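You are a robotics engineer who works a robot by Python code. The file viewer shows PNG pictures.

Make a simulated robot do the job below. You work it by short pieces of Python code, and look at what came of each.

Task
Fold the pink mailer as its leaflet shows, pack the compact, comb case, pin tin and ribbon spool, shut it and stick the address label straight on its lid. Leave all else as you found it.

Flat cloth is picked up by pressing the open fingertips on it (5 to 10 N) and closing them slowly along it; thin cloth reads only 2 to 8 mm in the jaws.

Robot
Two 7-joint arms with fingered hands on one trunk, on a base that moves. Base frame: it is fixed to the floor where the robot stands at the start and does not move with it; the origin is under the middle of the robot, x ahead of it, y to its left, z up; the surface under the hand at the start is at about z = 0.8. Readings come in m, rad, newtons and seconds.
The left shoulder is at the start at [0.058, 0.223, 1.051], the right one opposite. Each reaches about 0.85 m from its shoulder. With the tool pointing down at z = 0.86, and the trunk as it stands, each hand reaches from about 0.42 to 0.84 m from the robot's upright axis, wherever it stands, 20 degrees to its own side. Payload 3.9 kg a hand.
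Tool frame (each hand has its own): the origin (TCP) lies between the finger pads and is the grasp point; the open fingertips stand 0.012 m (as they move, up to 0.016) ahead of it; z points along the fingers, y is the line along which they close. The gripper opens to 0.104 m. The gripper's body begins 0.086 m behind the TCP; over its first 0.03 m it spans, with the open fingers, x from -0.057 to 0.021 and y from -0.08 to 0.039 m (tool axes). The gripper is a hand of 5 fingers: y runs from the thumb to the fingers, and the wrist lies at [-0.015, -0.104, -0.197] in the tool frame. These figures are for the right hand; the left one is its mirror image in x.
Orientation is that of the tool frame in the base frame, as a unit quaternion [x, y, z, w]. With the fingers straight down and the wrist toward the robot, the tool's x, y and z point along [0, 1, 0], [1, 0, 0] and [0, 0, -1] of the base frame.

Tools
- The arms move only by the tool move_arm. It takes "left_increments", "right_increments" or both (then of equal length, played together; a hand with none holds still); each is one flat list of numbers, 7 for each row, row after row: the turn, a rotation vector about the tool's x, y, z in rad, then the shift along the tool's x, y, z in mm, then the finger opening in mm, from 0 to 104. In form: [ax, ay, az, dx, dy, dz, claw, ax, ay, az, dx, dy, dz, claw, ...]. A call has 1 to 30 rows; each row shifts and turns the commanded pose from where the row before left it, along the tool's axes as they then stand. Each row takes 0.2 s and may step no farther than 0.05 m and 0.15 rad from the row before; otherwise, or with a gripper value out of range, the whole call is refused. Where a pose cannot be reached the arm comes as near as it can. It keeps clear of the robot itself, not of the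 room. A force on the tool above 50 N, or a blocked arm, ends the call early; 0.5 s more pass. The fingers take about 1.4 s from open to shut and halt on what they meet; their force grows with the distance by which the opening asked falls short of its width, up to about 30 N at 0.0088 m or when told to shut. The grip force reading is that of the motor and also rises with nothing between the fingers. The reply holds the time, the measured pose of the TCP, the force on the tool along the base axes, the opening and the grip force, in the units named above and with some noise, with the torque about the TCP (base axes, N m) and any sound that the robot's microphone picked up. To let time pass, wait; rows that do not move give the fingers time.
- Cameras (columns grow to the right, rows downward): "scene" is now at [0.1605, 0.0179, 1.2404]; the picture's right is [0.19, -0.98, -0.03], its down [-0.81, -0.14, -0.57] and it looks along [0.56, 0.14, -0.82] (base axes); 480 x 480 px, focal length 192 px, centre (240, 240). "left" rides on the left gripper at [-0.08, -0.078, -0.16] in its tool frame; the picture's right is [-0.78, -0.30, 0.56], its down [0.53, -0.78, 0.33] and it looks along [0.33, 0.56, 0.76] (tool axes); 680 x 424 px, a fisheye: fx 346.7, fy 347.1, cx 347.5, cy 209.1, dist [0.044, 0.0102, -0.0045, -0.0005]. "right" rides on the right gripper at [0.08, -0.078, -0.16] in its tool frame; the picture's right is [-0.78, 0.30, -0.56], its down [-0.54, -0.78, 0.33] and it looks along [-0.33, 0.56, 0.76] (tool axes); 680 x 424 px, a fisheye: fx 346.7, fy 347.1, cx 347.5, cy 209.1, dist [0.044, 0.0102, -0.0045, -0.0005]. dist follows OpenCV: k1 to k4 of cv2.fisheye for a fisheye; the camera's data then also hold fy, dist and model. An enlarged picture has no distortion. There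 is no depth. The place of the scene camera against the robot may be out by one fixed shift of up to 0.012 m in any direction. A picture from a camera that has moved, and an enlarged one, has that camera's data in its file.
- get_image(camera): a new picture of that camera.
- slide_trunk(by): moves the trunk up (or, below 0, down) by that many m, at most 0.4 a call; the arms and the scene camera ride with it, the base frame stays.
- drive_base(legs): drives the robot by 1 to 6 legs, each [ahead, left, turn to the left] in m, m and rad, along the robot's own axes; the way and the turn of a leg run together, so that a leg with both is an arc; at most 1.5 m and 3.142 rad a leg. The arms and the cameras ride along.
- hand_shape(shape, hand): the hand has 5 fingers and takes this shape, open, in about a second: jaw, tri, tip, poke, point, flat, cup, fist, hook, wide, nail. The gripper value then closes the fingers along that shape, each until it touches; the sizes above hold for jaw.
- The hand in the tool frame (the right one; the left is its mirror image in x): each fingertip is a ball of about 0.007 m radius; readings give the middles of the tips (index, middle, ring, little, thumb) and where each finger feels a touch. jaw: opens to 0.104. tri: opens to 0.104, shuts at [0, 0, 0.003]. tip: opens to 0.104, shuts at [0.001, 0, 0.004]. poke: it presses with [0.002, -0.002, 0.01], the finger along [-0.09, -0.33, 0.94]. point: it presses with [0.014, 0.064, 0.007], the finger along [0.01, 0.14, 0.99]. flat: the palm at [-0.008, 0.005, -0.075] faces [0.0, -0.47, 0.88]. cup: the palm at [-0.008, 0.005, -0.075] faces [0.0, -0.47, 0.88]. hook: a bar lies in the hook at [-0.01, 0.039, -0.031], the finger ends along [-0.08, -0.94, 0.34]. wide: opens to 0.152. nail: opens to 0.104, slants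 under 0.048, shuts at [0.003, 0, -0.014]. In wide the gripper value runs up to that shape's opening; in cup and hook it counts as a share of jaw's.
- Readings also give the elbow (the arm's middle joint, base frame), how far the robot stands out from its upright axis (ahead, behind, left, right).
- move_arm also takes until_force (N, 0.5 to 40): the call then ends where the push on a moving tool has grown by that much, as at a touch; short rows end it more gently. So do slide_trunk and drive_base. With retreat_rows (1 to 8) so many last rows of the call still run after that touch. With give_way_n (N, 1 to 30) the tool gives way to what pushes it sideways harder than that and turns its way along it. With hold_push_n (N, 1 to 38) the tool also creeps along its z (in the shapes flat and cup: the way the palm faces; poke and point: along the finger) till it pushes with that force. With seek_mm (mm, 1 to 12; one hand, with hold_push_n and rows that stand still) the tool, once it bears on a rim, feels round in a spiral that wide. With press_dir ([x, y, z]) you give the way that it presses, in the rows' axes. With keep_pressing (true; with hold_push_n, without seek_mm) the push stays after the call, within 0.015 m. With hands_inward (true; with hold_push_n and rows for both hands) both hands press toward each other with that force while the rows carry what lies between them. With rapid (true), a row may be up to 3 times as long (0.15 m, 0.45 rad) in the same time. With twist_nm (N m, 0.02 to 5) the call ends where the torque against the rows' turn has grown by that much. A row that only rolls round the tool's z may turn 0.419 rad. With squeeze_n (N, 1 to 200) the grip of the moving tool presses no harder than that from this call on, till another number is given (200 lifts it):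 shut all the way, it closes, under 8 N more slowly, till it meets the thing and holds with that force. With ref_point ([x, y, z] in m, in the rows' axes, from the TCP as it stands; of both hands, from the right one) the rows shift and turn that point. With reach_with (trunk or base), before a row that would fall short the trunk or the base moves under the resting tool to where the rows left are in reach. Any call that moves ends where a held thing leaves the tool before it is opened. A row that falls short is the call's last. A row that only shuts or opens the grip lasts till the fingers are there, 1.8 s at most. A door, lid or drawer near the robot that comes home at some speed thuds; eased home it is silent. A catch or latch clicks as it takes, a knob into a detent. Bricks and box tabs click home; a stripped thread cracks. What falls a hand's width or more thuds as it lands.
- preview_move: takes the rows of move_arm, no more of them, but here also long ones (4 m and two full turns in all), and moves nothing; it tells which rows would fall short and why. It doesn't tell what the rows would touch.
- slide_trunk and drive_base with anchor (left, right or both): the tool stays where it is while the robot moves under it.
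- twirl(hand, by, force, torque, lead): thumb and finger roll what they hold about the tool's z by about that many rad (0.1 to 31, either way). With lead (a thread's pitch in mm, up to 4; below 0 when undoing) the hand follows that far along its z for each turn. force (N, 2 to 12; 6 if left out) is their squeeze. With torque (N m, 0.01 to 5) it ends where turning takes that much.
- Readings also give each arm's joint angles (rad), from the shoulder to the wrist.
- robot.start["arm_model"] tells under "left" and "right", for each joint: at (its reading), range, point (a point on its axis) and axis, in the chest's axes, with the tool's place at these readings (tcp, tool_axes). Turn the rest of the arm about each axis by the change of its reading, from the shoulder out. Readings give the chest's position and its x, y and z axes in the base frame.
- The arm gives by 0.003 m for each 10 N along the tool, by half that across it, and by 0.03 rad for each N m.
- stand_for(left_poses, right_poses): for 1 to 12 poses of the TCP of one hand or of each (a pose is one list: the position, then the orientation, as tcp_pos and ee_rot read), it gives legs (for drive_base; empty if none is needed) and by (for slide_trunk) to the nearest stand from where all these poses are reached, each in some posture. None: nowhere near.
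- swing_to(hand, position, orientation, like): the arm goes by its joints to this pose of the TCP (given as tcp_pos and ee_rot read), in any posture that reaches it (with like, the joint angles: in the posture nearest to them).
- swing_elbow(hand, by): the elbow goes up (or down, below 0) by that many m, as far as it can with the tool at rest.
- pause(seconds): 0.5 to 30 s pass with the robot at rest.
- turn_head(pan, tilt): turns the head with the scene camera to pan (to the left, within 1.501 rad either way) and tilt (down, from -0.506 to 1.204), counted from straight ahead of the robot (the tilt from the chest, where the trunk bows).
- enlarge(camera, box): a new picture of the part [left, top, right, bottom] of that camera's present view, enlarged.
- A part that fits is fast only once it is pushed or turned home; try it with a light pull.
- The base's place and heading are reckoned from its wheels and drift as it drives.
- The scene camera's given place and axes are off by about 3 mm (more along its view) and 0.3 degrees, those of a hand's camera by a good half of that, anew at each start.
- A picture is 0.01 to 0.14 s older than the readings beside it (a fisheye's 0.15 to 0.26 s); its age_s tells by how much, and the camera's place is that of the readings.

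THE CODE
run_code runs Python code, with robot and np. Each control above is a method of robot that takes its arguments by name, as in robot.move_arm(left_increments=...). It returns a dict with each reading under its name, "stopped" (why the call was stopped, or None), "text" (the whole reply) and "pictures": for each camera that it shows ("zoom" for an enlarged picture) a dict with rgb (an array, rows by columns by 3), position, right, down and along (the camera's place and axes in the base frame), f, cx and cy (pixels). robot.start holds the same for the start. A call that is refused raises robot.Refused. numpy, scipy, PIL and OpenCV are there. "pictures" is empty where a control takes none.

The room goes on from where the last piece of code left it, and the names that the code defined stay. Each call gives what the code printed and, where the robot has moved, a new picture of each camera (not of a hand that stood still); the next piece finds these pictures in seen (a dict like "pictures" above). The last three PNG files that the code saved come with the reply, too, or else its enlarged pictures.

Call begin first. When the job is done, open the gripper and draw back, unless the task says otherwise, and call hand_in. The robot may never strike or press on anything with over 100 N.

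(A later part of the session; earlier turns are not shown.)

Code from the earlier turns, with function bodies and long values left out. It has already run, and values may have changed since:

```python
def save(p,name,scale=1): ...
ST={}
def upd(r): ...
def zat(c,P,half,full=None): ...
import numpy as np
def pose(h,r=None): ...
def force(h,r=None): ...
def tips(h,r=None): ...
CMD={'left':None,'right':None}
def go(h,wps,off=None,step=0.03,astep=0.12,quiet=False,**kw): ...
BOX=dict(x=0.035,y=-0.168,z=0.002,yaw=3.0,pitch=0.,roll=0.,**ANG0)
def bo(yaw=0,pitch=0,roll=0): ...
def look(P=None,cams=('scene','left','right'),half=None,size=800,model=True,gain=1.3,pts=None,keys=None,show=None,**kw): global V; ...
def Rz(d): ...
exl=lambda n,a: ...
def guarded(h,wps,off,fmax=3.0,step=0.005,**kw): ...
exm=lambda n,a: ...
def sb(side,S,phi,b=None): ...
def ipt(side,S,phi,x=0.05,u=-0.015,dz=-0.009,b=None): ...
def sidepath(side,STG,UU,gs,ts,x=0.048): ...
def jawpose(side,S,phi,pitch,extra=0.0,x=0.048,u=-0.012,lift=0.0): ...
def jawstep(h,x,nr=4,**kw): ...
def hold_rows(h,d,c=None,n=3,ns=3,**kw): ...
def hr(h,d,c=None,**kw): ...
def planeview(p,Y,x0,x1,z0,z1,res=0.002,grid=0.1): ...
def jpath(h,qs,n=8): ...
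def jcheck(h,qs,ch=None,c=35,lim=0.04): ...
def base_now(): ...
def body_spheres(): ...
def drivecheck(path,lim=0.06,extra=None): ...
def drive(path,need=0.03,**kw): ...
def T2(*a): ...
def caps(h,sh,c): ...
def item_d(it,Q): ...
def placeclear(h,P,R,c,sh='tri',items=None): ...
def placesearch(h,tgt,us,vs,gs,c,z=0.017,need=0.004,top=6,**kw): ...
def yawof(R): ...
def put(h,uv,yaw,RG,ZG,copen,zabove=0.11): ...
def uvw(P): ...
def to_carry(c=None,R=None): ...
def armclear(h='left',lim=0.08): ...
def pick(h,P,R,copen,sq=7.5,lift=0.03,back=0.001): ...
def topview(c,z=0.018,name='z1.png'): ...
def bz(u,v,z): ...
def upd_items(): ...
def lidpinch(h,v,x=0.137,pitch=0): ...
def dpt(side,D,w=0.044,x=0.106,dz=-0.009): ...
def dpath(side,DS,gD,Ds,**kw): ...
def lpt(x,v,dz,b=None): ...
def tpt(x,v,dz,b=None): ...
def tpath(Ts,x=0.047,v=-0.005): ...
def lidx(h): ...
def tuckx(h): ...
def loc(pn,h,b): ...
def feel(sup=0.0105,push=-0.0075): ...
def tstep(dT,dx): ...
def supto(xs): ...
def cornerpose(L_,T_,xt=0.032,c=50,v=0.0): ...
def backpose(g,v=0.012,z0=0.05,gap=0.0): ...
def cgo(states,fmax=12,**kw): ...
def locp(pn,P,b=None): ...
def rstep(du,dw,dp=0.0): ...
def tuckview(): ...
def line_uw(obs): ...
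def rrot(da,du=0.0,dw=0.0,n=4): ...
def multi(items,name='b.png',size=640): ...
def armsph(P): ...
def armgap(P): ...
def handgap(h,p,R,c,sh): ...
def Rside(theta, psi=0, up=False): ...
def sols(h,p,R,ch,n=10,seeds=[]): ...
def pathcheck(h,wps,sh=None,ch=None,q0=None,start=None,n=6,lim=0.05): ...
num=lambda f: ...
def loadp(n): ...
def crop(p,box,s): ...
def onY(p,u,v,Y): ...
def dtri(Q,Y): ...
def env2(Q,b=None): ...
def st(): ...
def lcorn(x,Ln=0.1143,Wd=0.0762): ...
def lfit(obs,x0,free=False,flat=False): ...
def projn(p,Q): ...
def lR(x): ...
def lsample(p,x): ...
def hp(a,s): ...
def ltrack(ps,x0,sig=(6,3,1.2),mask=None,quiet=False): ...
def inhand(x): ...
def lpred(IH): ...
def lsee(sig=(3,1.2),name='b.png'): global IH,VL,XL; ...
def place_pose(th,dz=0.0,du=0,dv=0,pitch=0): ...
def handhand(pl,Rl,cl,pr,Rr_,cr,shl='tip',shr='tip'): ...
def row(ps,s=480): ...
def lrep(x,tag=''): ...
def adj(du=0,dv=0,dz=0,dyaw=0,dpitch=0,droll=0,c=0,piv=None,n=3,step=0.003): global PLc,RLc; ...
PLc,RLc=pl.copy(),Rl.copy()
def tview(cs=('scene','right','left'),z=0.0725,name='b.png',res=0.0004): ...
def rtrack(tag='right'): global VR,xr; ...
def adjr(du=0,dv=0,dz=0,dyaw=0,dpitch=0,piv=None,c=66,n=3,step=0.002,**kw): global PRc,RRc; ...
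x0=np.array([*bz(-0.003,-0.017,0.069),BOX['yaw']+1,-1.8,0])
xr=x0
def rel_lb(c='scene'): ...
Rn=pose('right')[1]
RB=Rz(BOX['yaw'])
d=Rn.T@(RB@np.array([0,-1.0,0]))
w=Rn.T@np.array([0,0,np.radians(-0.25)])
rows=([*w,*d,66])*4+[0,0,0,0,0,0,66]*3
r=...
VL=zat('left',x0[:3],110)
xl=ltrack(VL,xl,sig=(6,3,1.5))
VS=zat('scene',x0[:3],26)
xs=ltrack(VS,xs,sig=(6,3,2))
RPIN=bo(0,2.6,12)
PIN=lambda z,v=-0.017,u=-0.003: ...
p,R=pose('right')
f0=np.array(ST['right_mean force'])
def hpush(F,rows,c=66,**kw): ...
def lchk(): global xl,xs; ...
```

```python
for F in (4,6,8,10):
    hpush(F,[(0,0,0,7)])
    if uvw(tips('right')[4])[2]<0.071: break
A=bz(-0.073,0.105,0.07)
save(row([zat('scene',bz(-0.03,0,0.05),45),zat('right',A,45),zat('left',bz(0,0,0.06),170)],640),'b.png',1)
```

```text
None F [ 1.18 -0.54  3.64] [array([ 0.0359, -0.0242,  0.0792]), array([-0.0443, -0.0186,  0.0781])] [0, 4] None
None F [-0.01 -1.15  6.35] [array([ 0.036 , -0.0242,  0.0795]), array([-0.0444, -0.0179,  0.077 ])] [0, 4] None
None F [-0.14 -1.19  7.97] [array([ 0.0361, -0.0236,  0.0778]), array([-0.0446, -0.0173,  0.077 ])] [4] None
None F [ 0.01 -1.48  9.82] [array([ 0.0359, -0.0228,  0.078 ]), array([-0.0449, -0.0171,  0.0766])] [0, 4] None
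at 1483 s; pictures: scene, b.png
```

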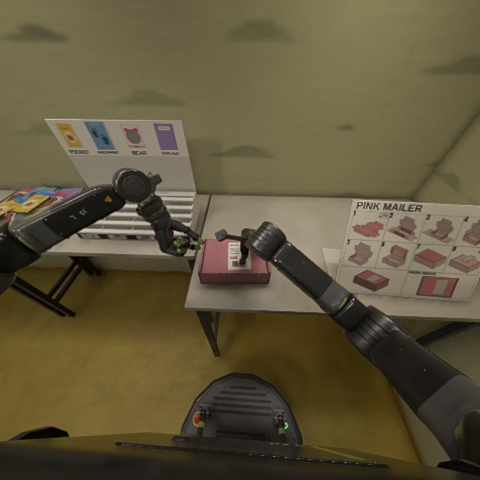

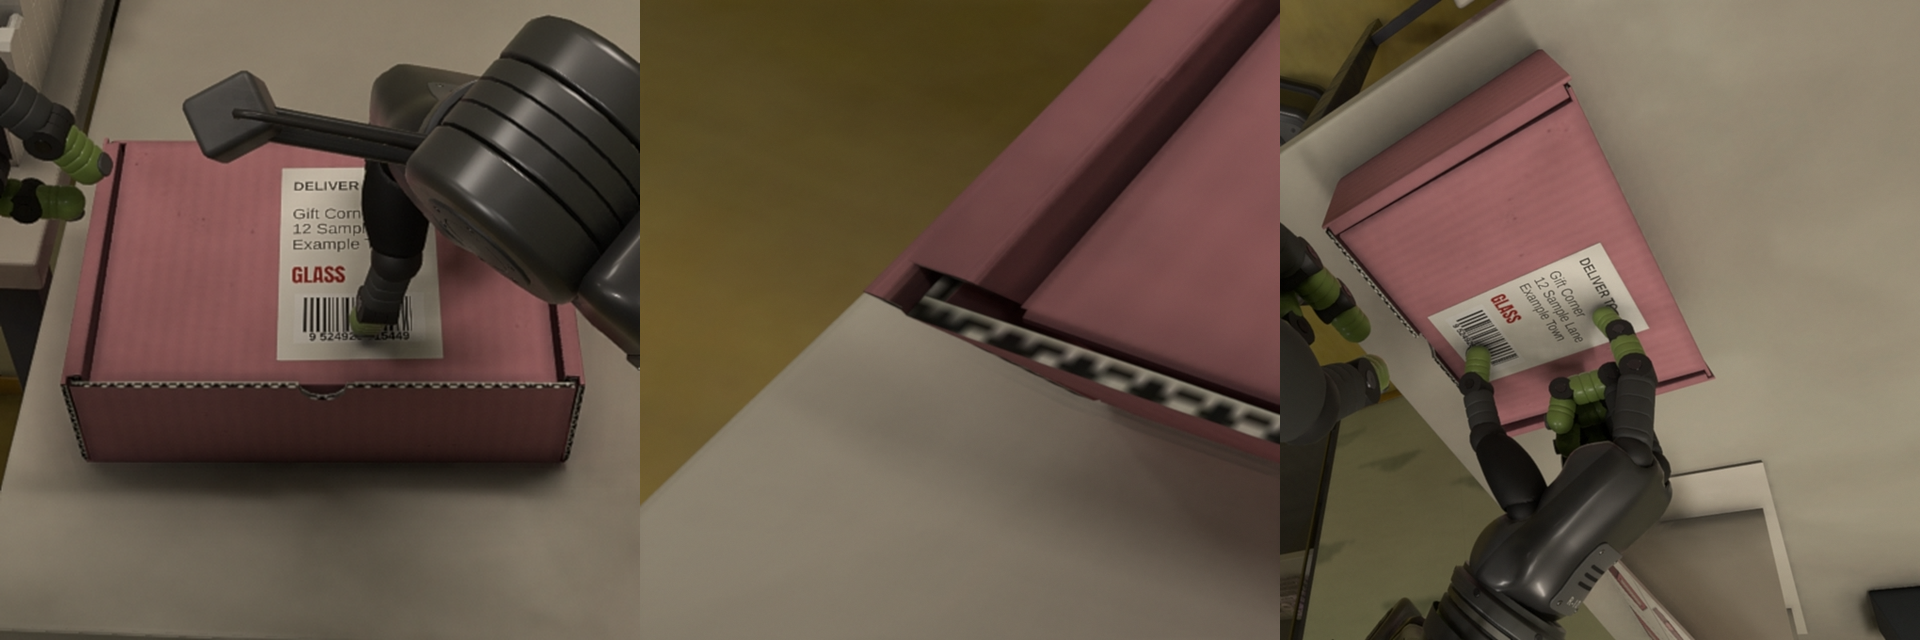

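```python
go('left',[(pose('left')[0]+np.array([-0.01,0.05,0.03]),RLc,7)],step=0.015)
RPIN=bo(0,1.6,12)
PIN=lambda z,v=-0.017,u=-0.003: bz(u,v,z)-RPIN@np.array([0.0005,0,0.0033])
p,R=pose('right'); cprev=66
go('right',[(p+np.array([0,0,0.014]),R,66)],step=0.005,quiet=True)
for c,v in [(78,0.011),(78,-0.045),(20,-0.045),(20,0.011),(0,-0.017)]:
    print('gap',c,'v',v,handhand(*pose('left'),7,PIN(0.078,v),RPIN,c))
    cc=max(c,4)
    go('right',[(PIN(0.092,v),RPIN,cc),(PIN(0.092,v),RPIN,cc,5 if abs(cc-cprev)>20 else 2),(PIN(0.081,v),RPIN,cc)],step=0.006,astep=0.04,quiet=True)
    hpush(10,[(0,0,0,12)],c=cc)
    p,R=pose('right'); go('right',[(p+np.array([0,0,0.013]),R,cc)],step=0.005,quiet=True); cprev=cc
tview(z=0.069)
```

```text
t=1484.7 | L p=[0.0922 0.0088 0.2045] F=[-0.2 -0.4 -0.9] gap=5.5 gf=0.0
  off target right [-0.0004  0.0008 -0.0064] 0.006
gap 78 v 0.011 (78, 'T', 'C')
None F [-0.16 -1.27  9.23] [array([0.0415, 0.01  , 0.0778]), array([-0.0458,  0.0103,  0.0755])] [0, 4] None
gap 78 v -0.045 (128, 'T', 'C')
None F [-0.91 -1.26  9.14] [array([ 0.0435, -0.0451,  0.0776]), array([-0.0503, -0.0445,  0.0757])] [0, 4] None
gap 20 v -0.045 (127, 'T', 'C')
None F [-0.82 -1.15  8.94] [array([ 0.0078, -0.0424,  0.0786]), array([-0.0138, -0.0426,  0.0797])] [0, 4] None
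gap 20 v 0.011 (78, 'T', 'C')
None F [-0.74 -1.62  9.37] [array([0.0134, 0.0103, 0.0786]), array([-0.0196,  0.0098,  0.0785])] [0, 4] None
  off target right [ 0.0022 -0.0005 -0.0066] 0.006
gap 0 v -0.017 (103, 'T', 'C')
None F [-0.83 -1.3   9.35] [array([ 0.0035, -0.0146,  0.0775]), array([-0.0152, -0.0151,  0.0784])] [4] None
  off target right [-0.     -0.0012 -0.0067] 0.004
at 1519 s; pictures: scene, right, left, b.png
```

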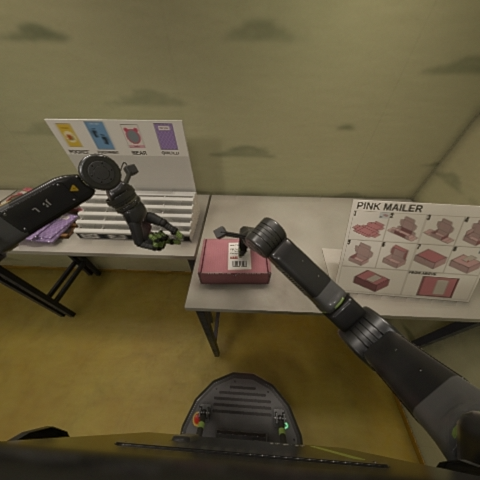

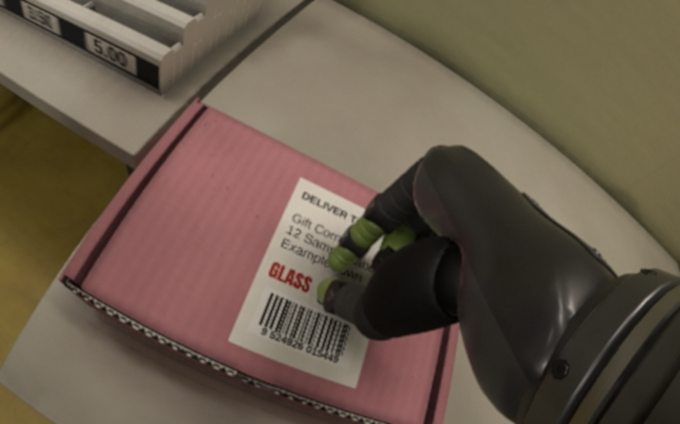

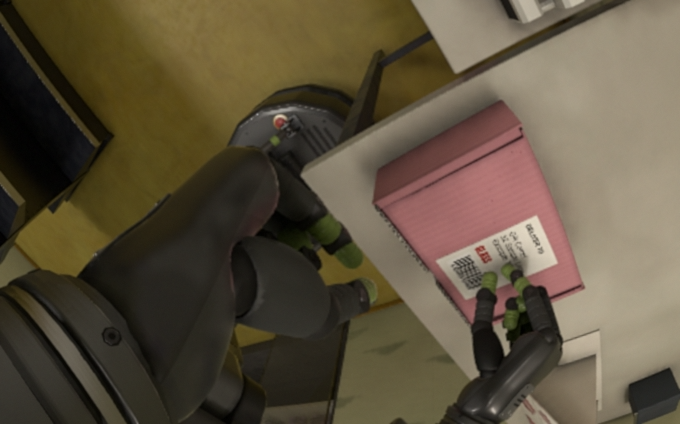

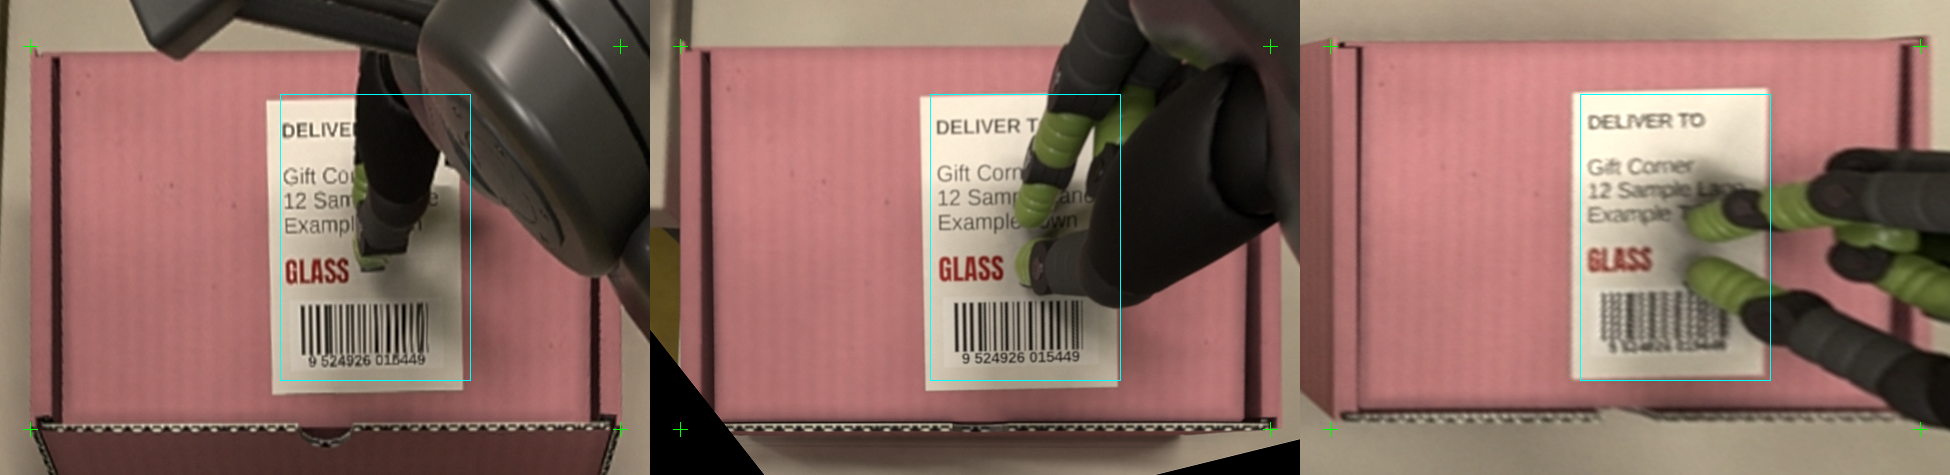

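```python
go('right',[(PIN(0.081,-0.012),RPIN,4)],step=0.005,quiet=True)
hpush(5,[(0,0,0,8)],c=4)
S0=zat('scene',bz(0,-0.01,0.069),40)
for i in range(2):
    hpush(5,[(0,-0.005,0,5),(0,0,0,2)],c=4); print(force('right'))
S1=zat('scene',bz(0,-0.01,0.069),40)
save(row([S0,S1],800),'c.png',1)
tview(z=0.069)
```

```text
None F [-0.64 -0.54  4.03] [array([ 0.0073, -0.0109,  0.0766]), array([-0.0116, -0.0124,  0.0763])] [0, 4] None
None F [-0.79  1.73  5.95] [array([ 0.0067, -0.0157,  0.0774]), array([-0.0114, -0.0157,  0.0776])] [4] None
[-0.8192  1.9771  6.1   ]
None F [-0.27  1.45  4.95] [array([ 0.0085, -0.0214,  0.0774]), array([-0.0123, -0.0223,  0.0767])] [4] None
[0.5728 0.9859 3.5   ]
at 1525 s; pictures: scene, right, c.png, b.png
```

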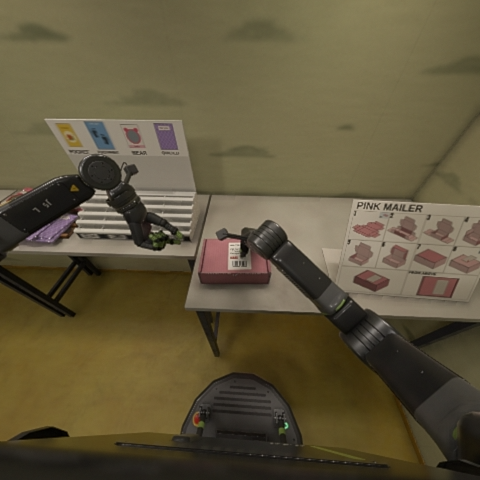

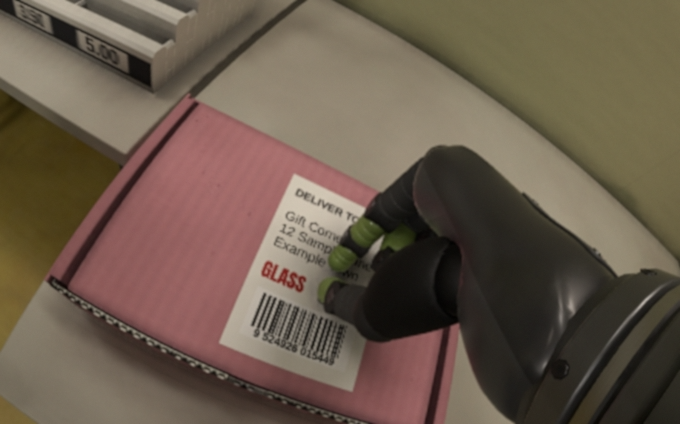

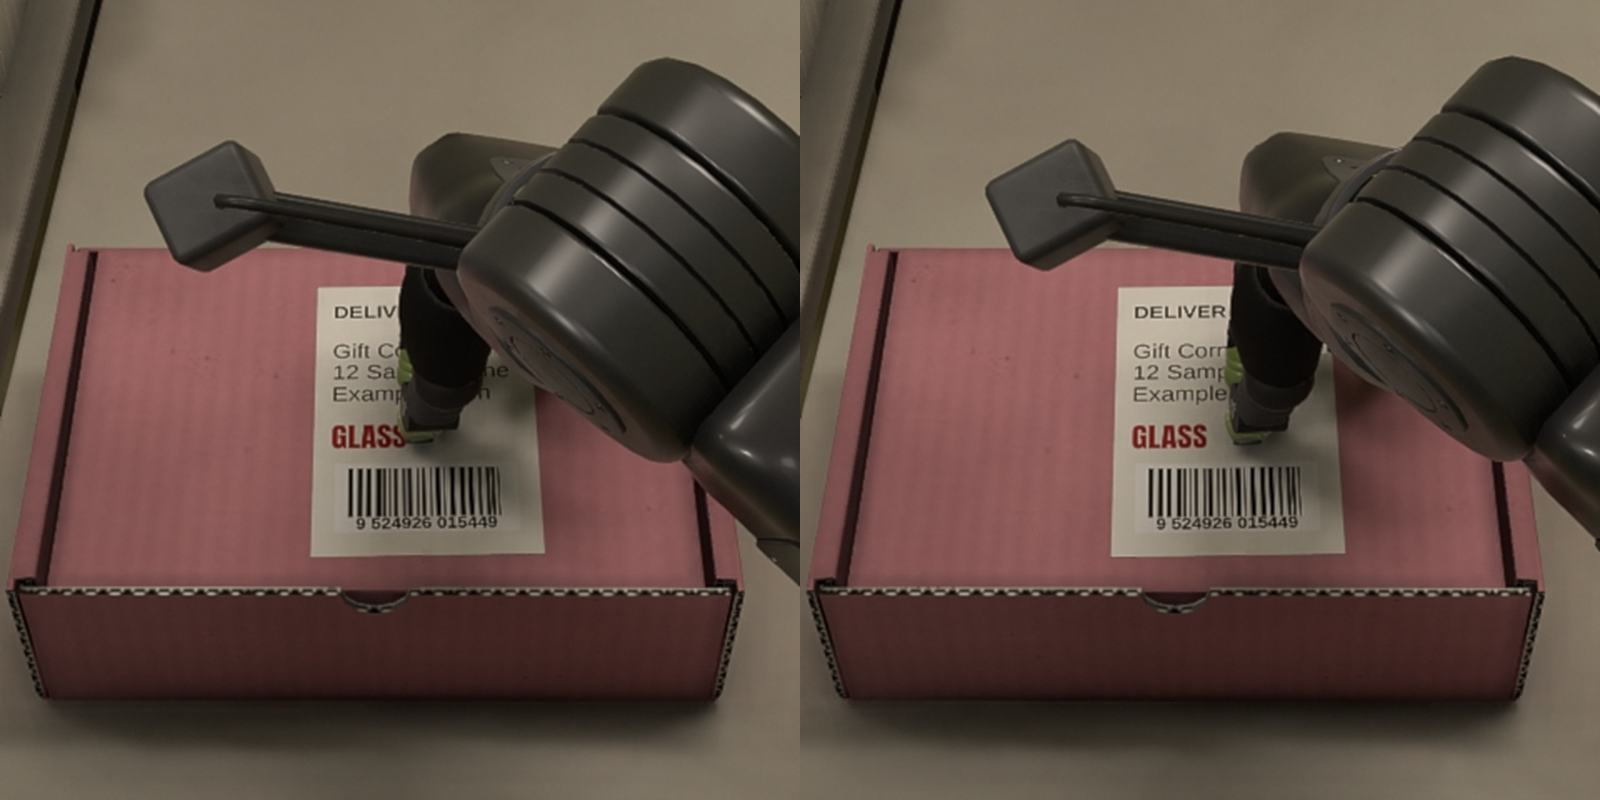

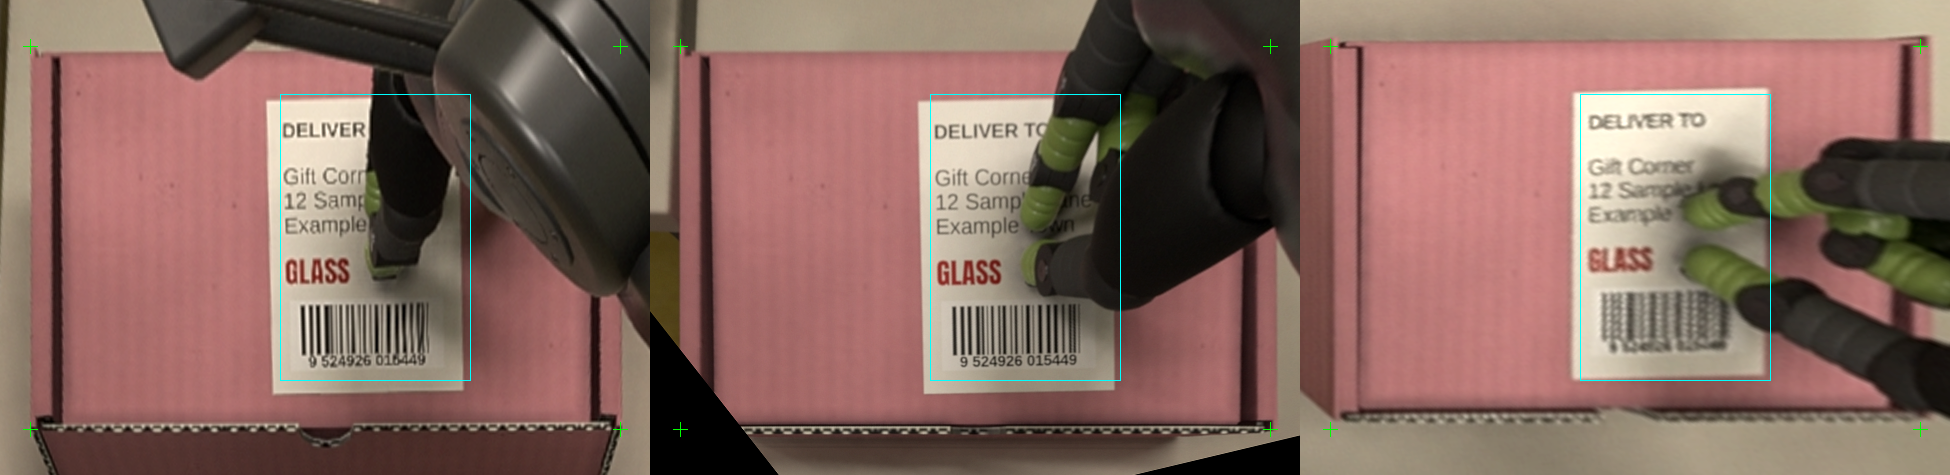

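```python
p,R=pose('right'); go('right',[(p+np.array([0,0,0.014]),R,4)],step=0.005,quiet=True)
RPIN=bo(0,1.7,8)
PIN=lambda z,v=-0.017,u=-0.003: bz(u,v,z)-RPIN@np.array([0.0005,0,0.0033])
print(handhand(*pose('left'),7,PIN(0.078,0.032),RPIN,66))
go('right',[(PIN(0.092,0.031),RPIN,66),(PIN(0.092,0.031),RPIN,66,5),(PIN(0.081,0.031),RPIN,66)],step=0.006,astep=0.04,quiet=True)
hpush(4,[(0,0,0,9)])
S0=zat('scene',bz(0,-0.01,0.069),40); L0=zat('left',bz(0,-0.01,0.069),90)
for i in range(3):
    hpush(4,[(0,-0.004,0,4),(0,0,0,2)])
S1=zat('scene',bz(0,-0.01,0.069),40); L1=zat('left',bz(0,-0.01,0.069),90)
save(np.vstack([row([S0,S1],700),row([L0,L1],700)]),'c.png',1)
tview(z=0.069)
```

```text
(52, 'T', 'C')
None F [-0.39 -0.25  3.01] [array([0.0363, 0.0294, 0.0776]), array([-0.045 ,  0.0281,  0.0754])] [4] None
None F [-1.88  0.95  3.88] [array([0.0291, 0.0286, 0.0769]), array([-0.0427,  0.0278,  0.0758])] [0, 4] None
None F [-1.5   1.94  4.68] [array([0.0335, 0.0238, 0.0783]), array([-0.0434,  0.0244,  0.0775])] [0, 4] None
None F [-0.71  2.07  4.82] [array([0.0361, 0.0199, 0.0783]), array([-0.0421,  0.0204,  0.0767])] [0, 4] None
at 1536 s; pictures: scene, right, c.png, b.png
```

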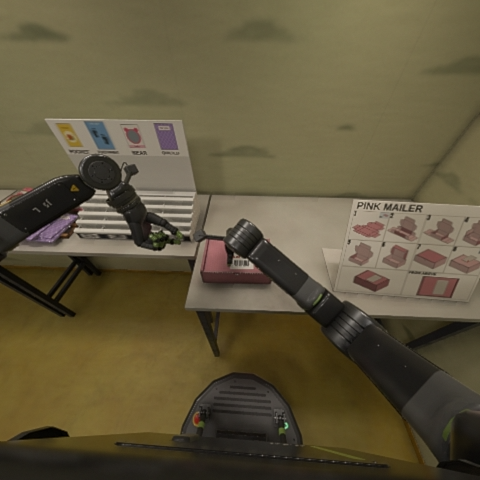

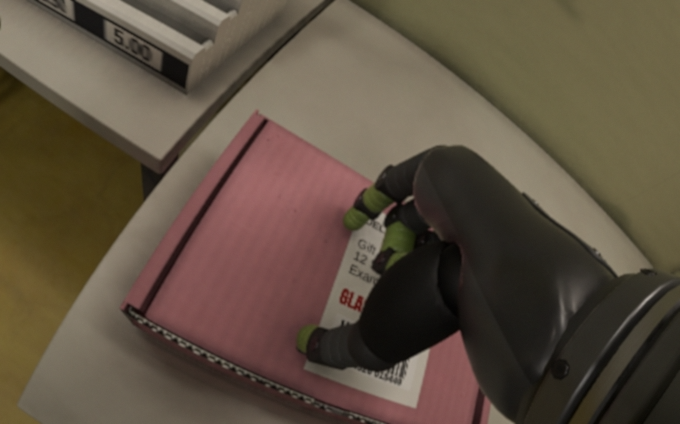

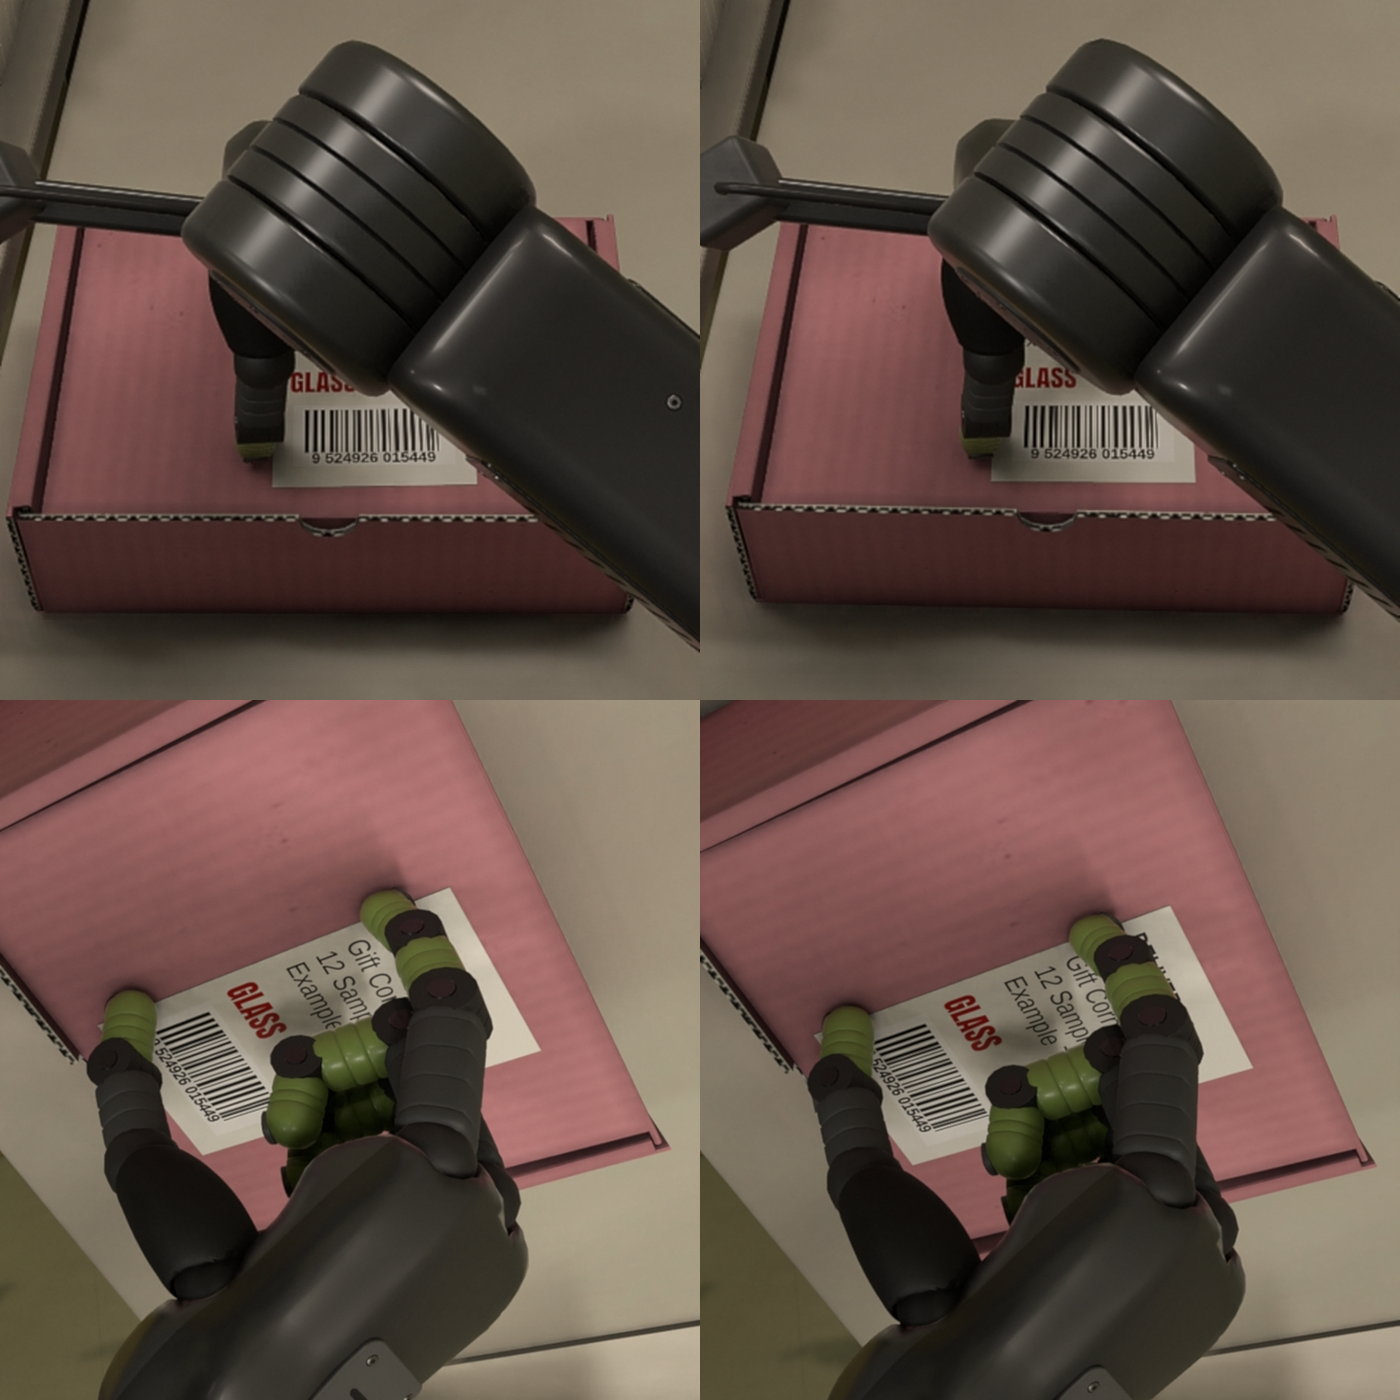

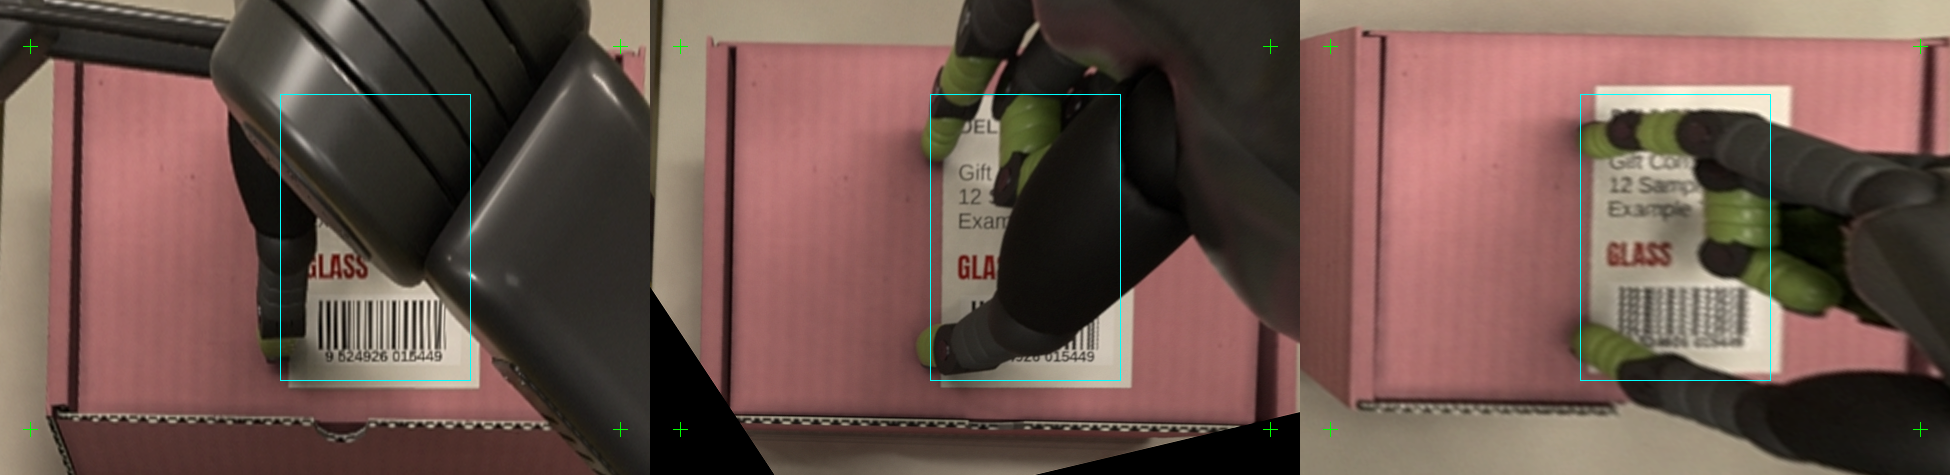

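```python
p,R=pose('right'); go('right',[(p+np.array([0,0,0.014]),R,66),(p+np.array([0,-0.07,0.04]),R,66),(p+np.array([0,-0.07,0.04]),R,66,3)],step=0.008,quiet=True)
BOX['y']-=0.008; BOX['x']+=0.002; BOX['yaw']-=1.2; BOX['L']=92.0
look(keys=['x','y','yaw'],size=640)
x0=np.array([*bz(-0.003,-0.016,0.069),BOX['yaw']+1.2,-1.9,0])
VR=zat('right',x0[:3],120); xr=ltrack(VR,x0,sig=(8,4,1.5)); lrep(xr,'right')
tview(z=0.069)
```

```text
x=0.1535 y=-0.1504 yaw=2.2 | n [197, 144, 152] med 0.91
track [ 0.1516 -0.1667  0.0705  3.3439 -1.7545  0.124 ] ncc 0.972
right centre [ -2.6 -16.2  70.5] right edge yaw 1.14 tilt 0.0 {'TL': [53.8, 23.0, 72.3], 'TR': [55.3, -53.2, 72.2], 'BL': [-60.5, 20.7, 68.8], 'BR': [-58.9, -55.4, 68.7]}
at 1539 s; pictures: scene, right, a.png, b.png
```

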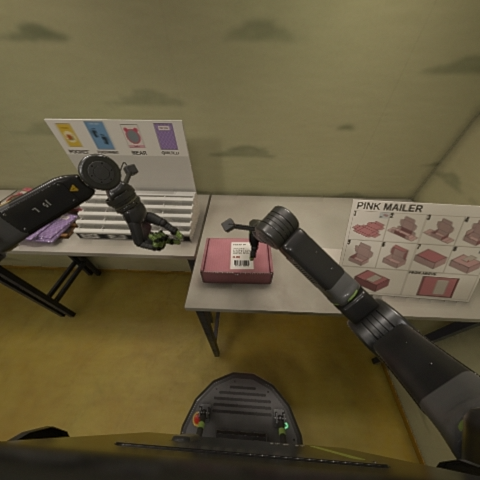

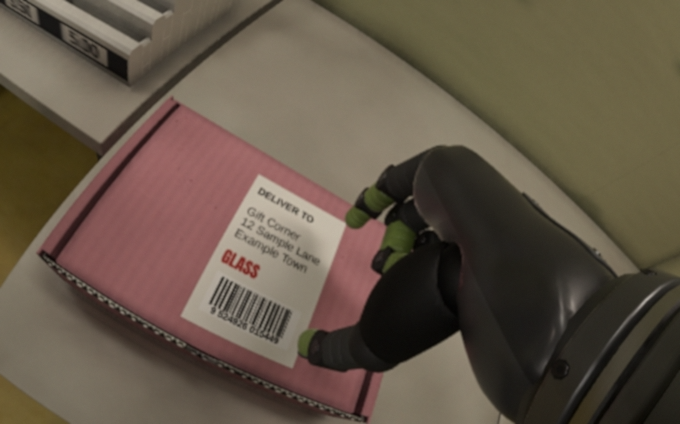

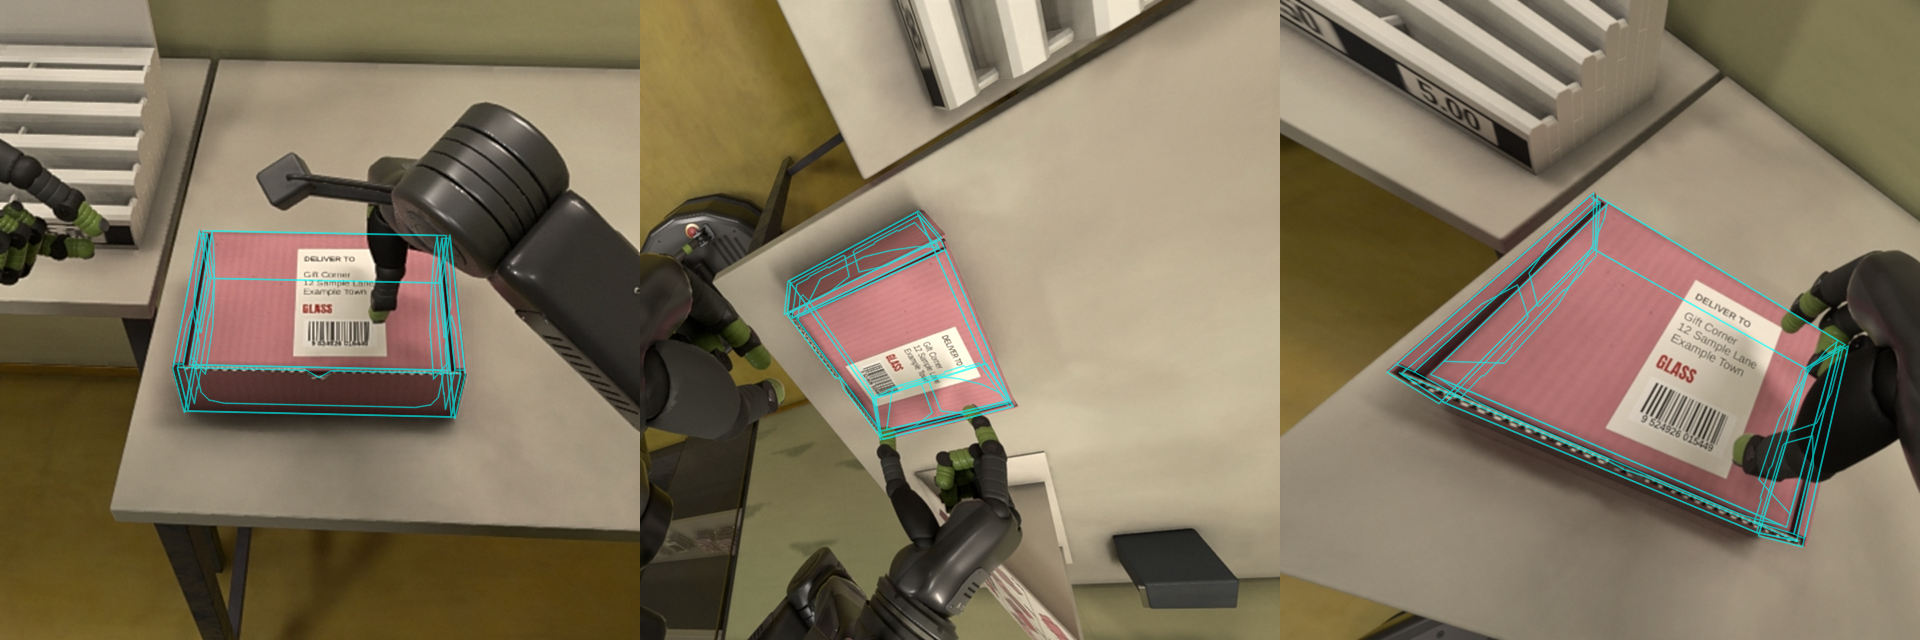

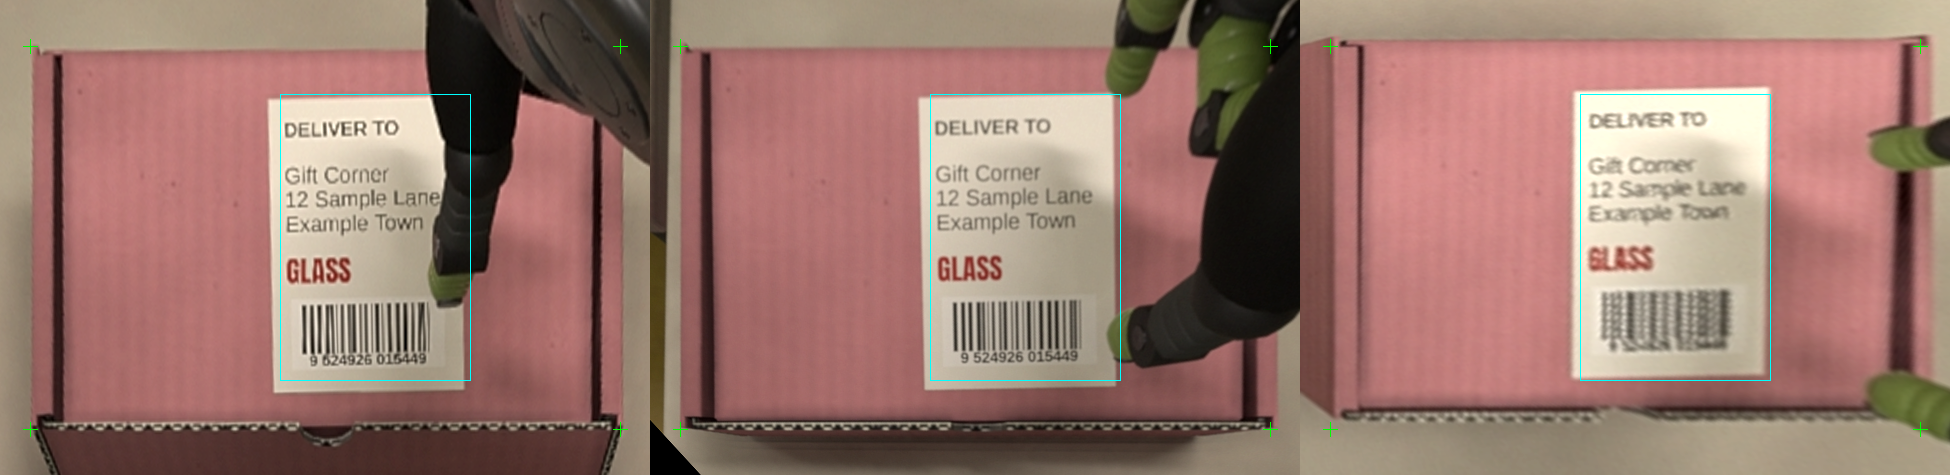

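```python
RPIN=bo(0,1.5,8)
PIN=lambda z,v=-0.017,u=-0.003: bz(u,v,z)-RPIN@np.array([0.0005,0,0.0033])
go('right',[(PIN(0.092,0.027),RPIN,66),(PIN(0.081,0.027),RPIN,66),(PIN(0.081,0.027),RPIN,66,3)],step=0.008,astep=0.04,quiet=True)
f0=np.array(ST['right_mean force']); print(f0)
hpush(1.5,[(0,0,0,12)])
S0=zat('scene',bz(0,-0.01,0.069),40); L0=zat('left',bz(0,-0.01,0.069),90)
for i in range(3):
    hpush(1.5,[(0,-0.004,0,4),(0,0,0,2)])
S1=zat('scene',bz(0,-0.01,0.069),40); L1=zat('left',bz(0,-0.01,0.069),90)
save(np.vstack([row([S0,S1],700),row([L0,L1],700)]),'c.png',1)
tview(z=0.069)
```

```text
[-0.07 -0.33 -0.06]
None F [0.05 0.36 1.08] [array([0.0372, 0.0268, 0.0775]), array([-0.044 ,  0.0266,  0.0763])] [0, 4] None
None F [-0.57  0.79  2.57] [array([0.0369, 0.0222, 0.0783]), array([-0.0438,  0.0215,  0.0773])] [0] None
None F [0.63 0.31 1.1 ] [array([0.0385, 0.0176, 0.0775]), array([-0.0429,  0.0169,  0.0756])] [0] None
None F [0.32 0.7  1.41] [array([0.0348, 0.0147, 0.0786]), array([-0.0448,  0.0141,  0.0759])] [0] None
at 1550 s; pictures: scene, right, c.png, b.png
```

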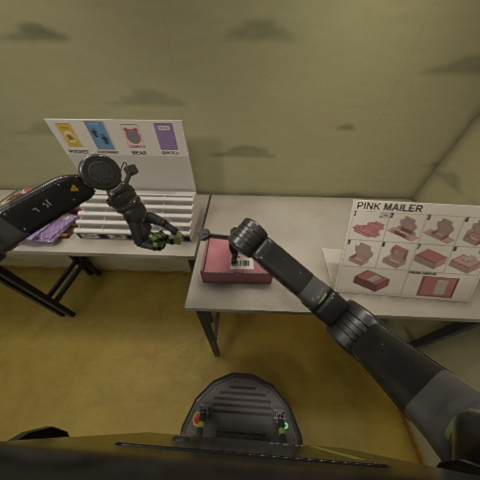

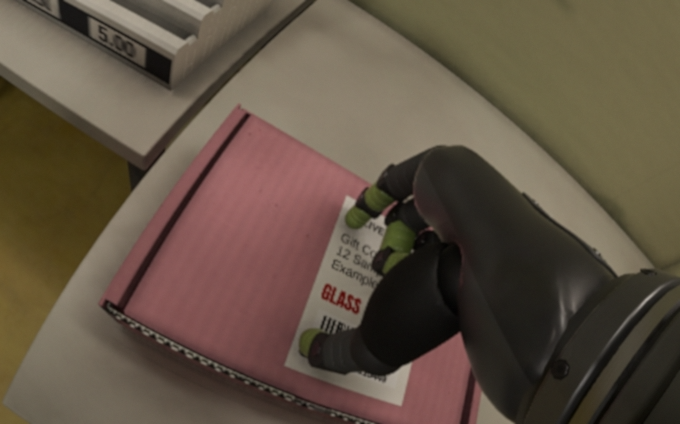

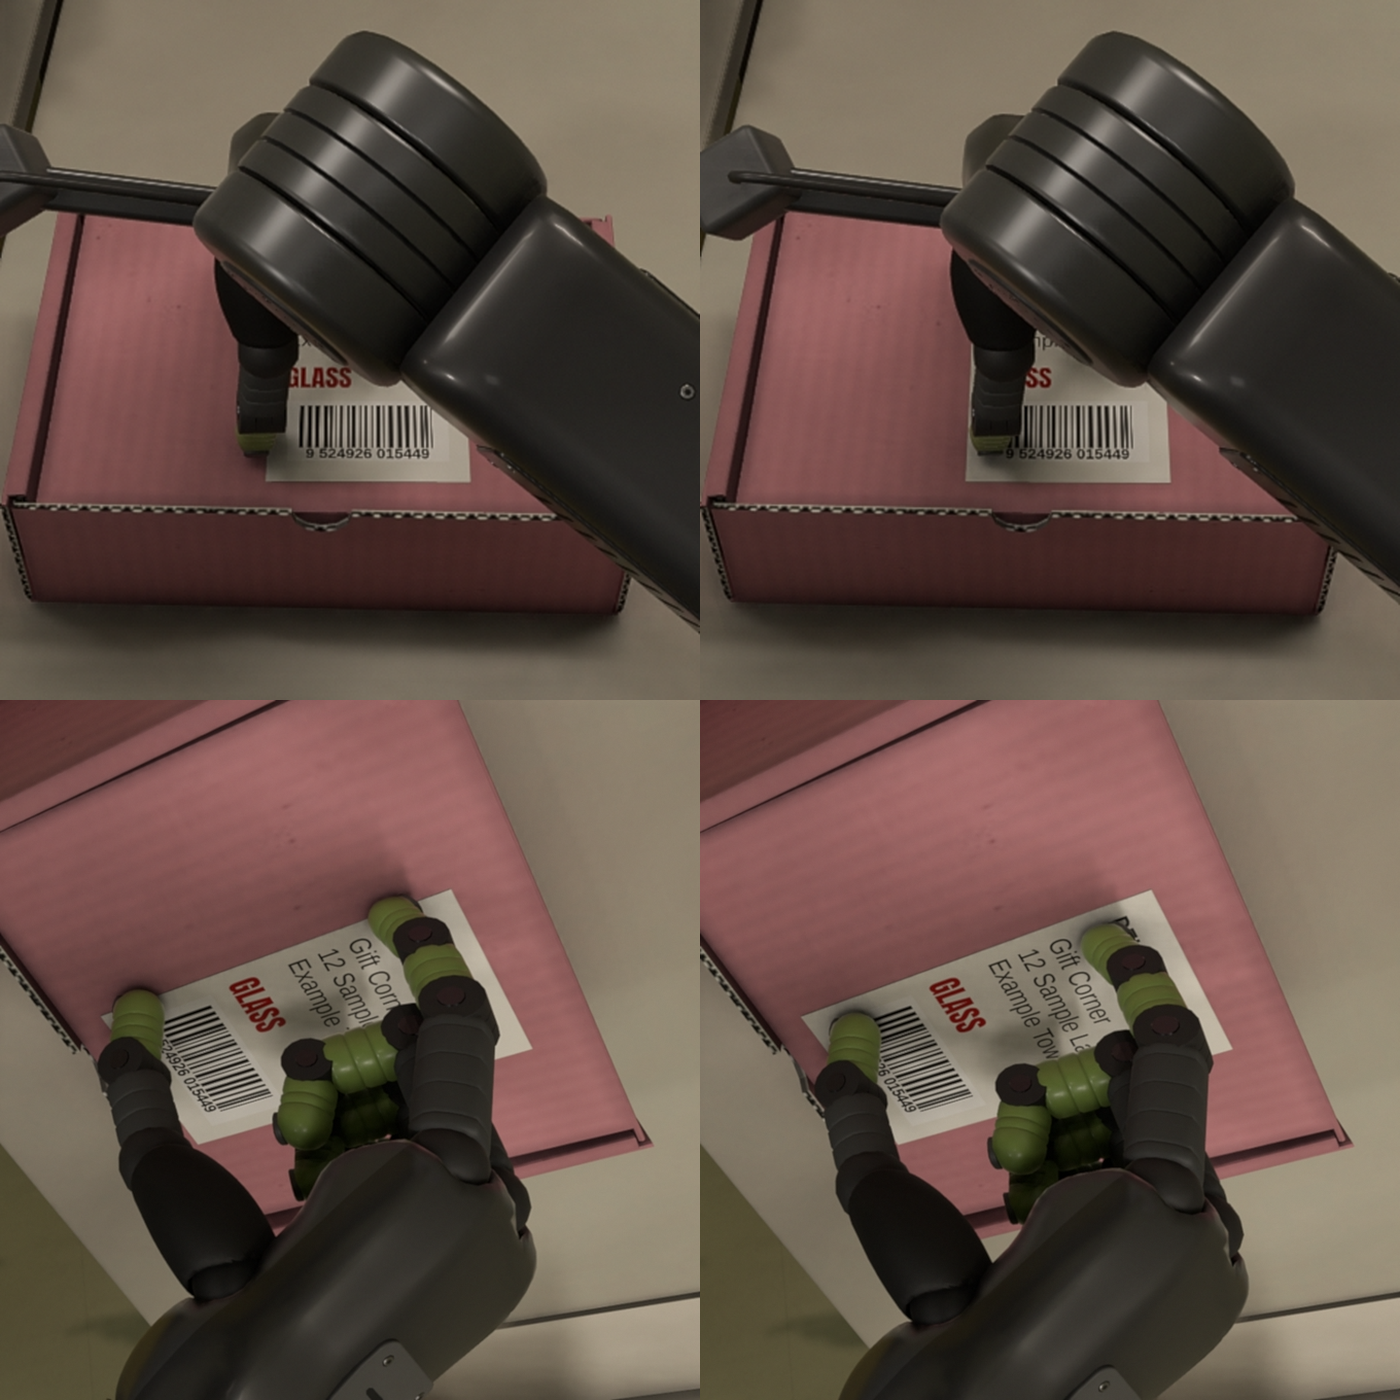

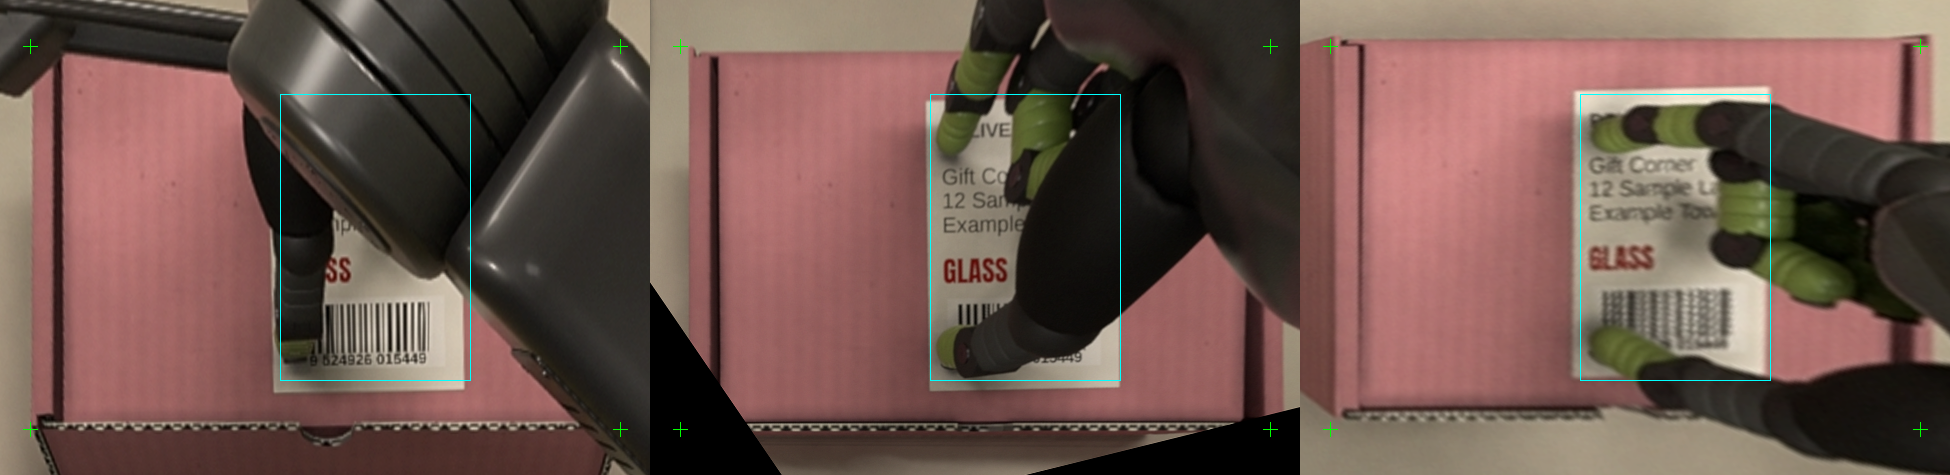

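```python
hpush(8,[(0,0,0,6),(0,-0.058,0,20),(0,0,0,3)])
p,R=pose('right'); go('right',[(p+np.array([0,0,0.016]),R,66)],step=0.005,quiet=True)
go('right',[(PIN(0.092,0.012),RPIN,14),(PIN(0.092,0.012),RPIN,14,5),(PIN(0.081,0.012),RPIN,14)],step=0.008,quiet=True)
hpush(8,[(0,0,0,7),(0,-0.056,0,20),(0,0,0,3)],c=14)
p,R=pose('right'); go('right',[(p+np.array([0,0,0.016]),R,14),(p+np.array([0,-0.05,0.07]),R,14),(p+np.array([0,-0.05,0.07]),R,14,3)],step=0.008,quiet=True)
tview(z=0.069)
```

```text
None F [-0.45  2.47  7.9 ] [array([ 0.0377, -0.0429,  0.0776]), array([-0.0446, -0.0417,  0.075 ])] [0, 4] None
None F [-1.92  2.05  7.75] [array([ 0.0079, -0.0421,  0.0781]), array([-0.0183, -0.0432,  0.0782])] [0, 4] None
  off target right [-0.0008 -0.0014 -0.0076] 0.008
at 1570 s; pictures: scene, right, b.png
```

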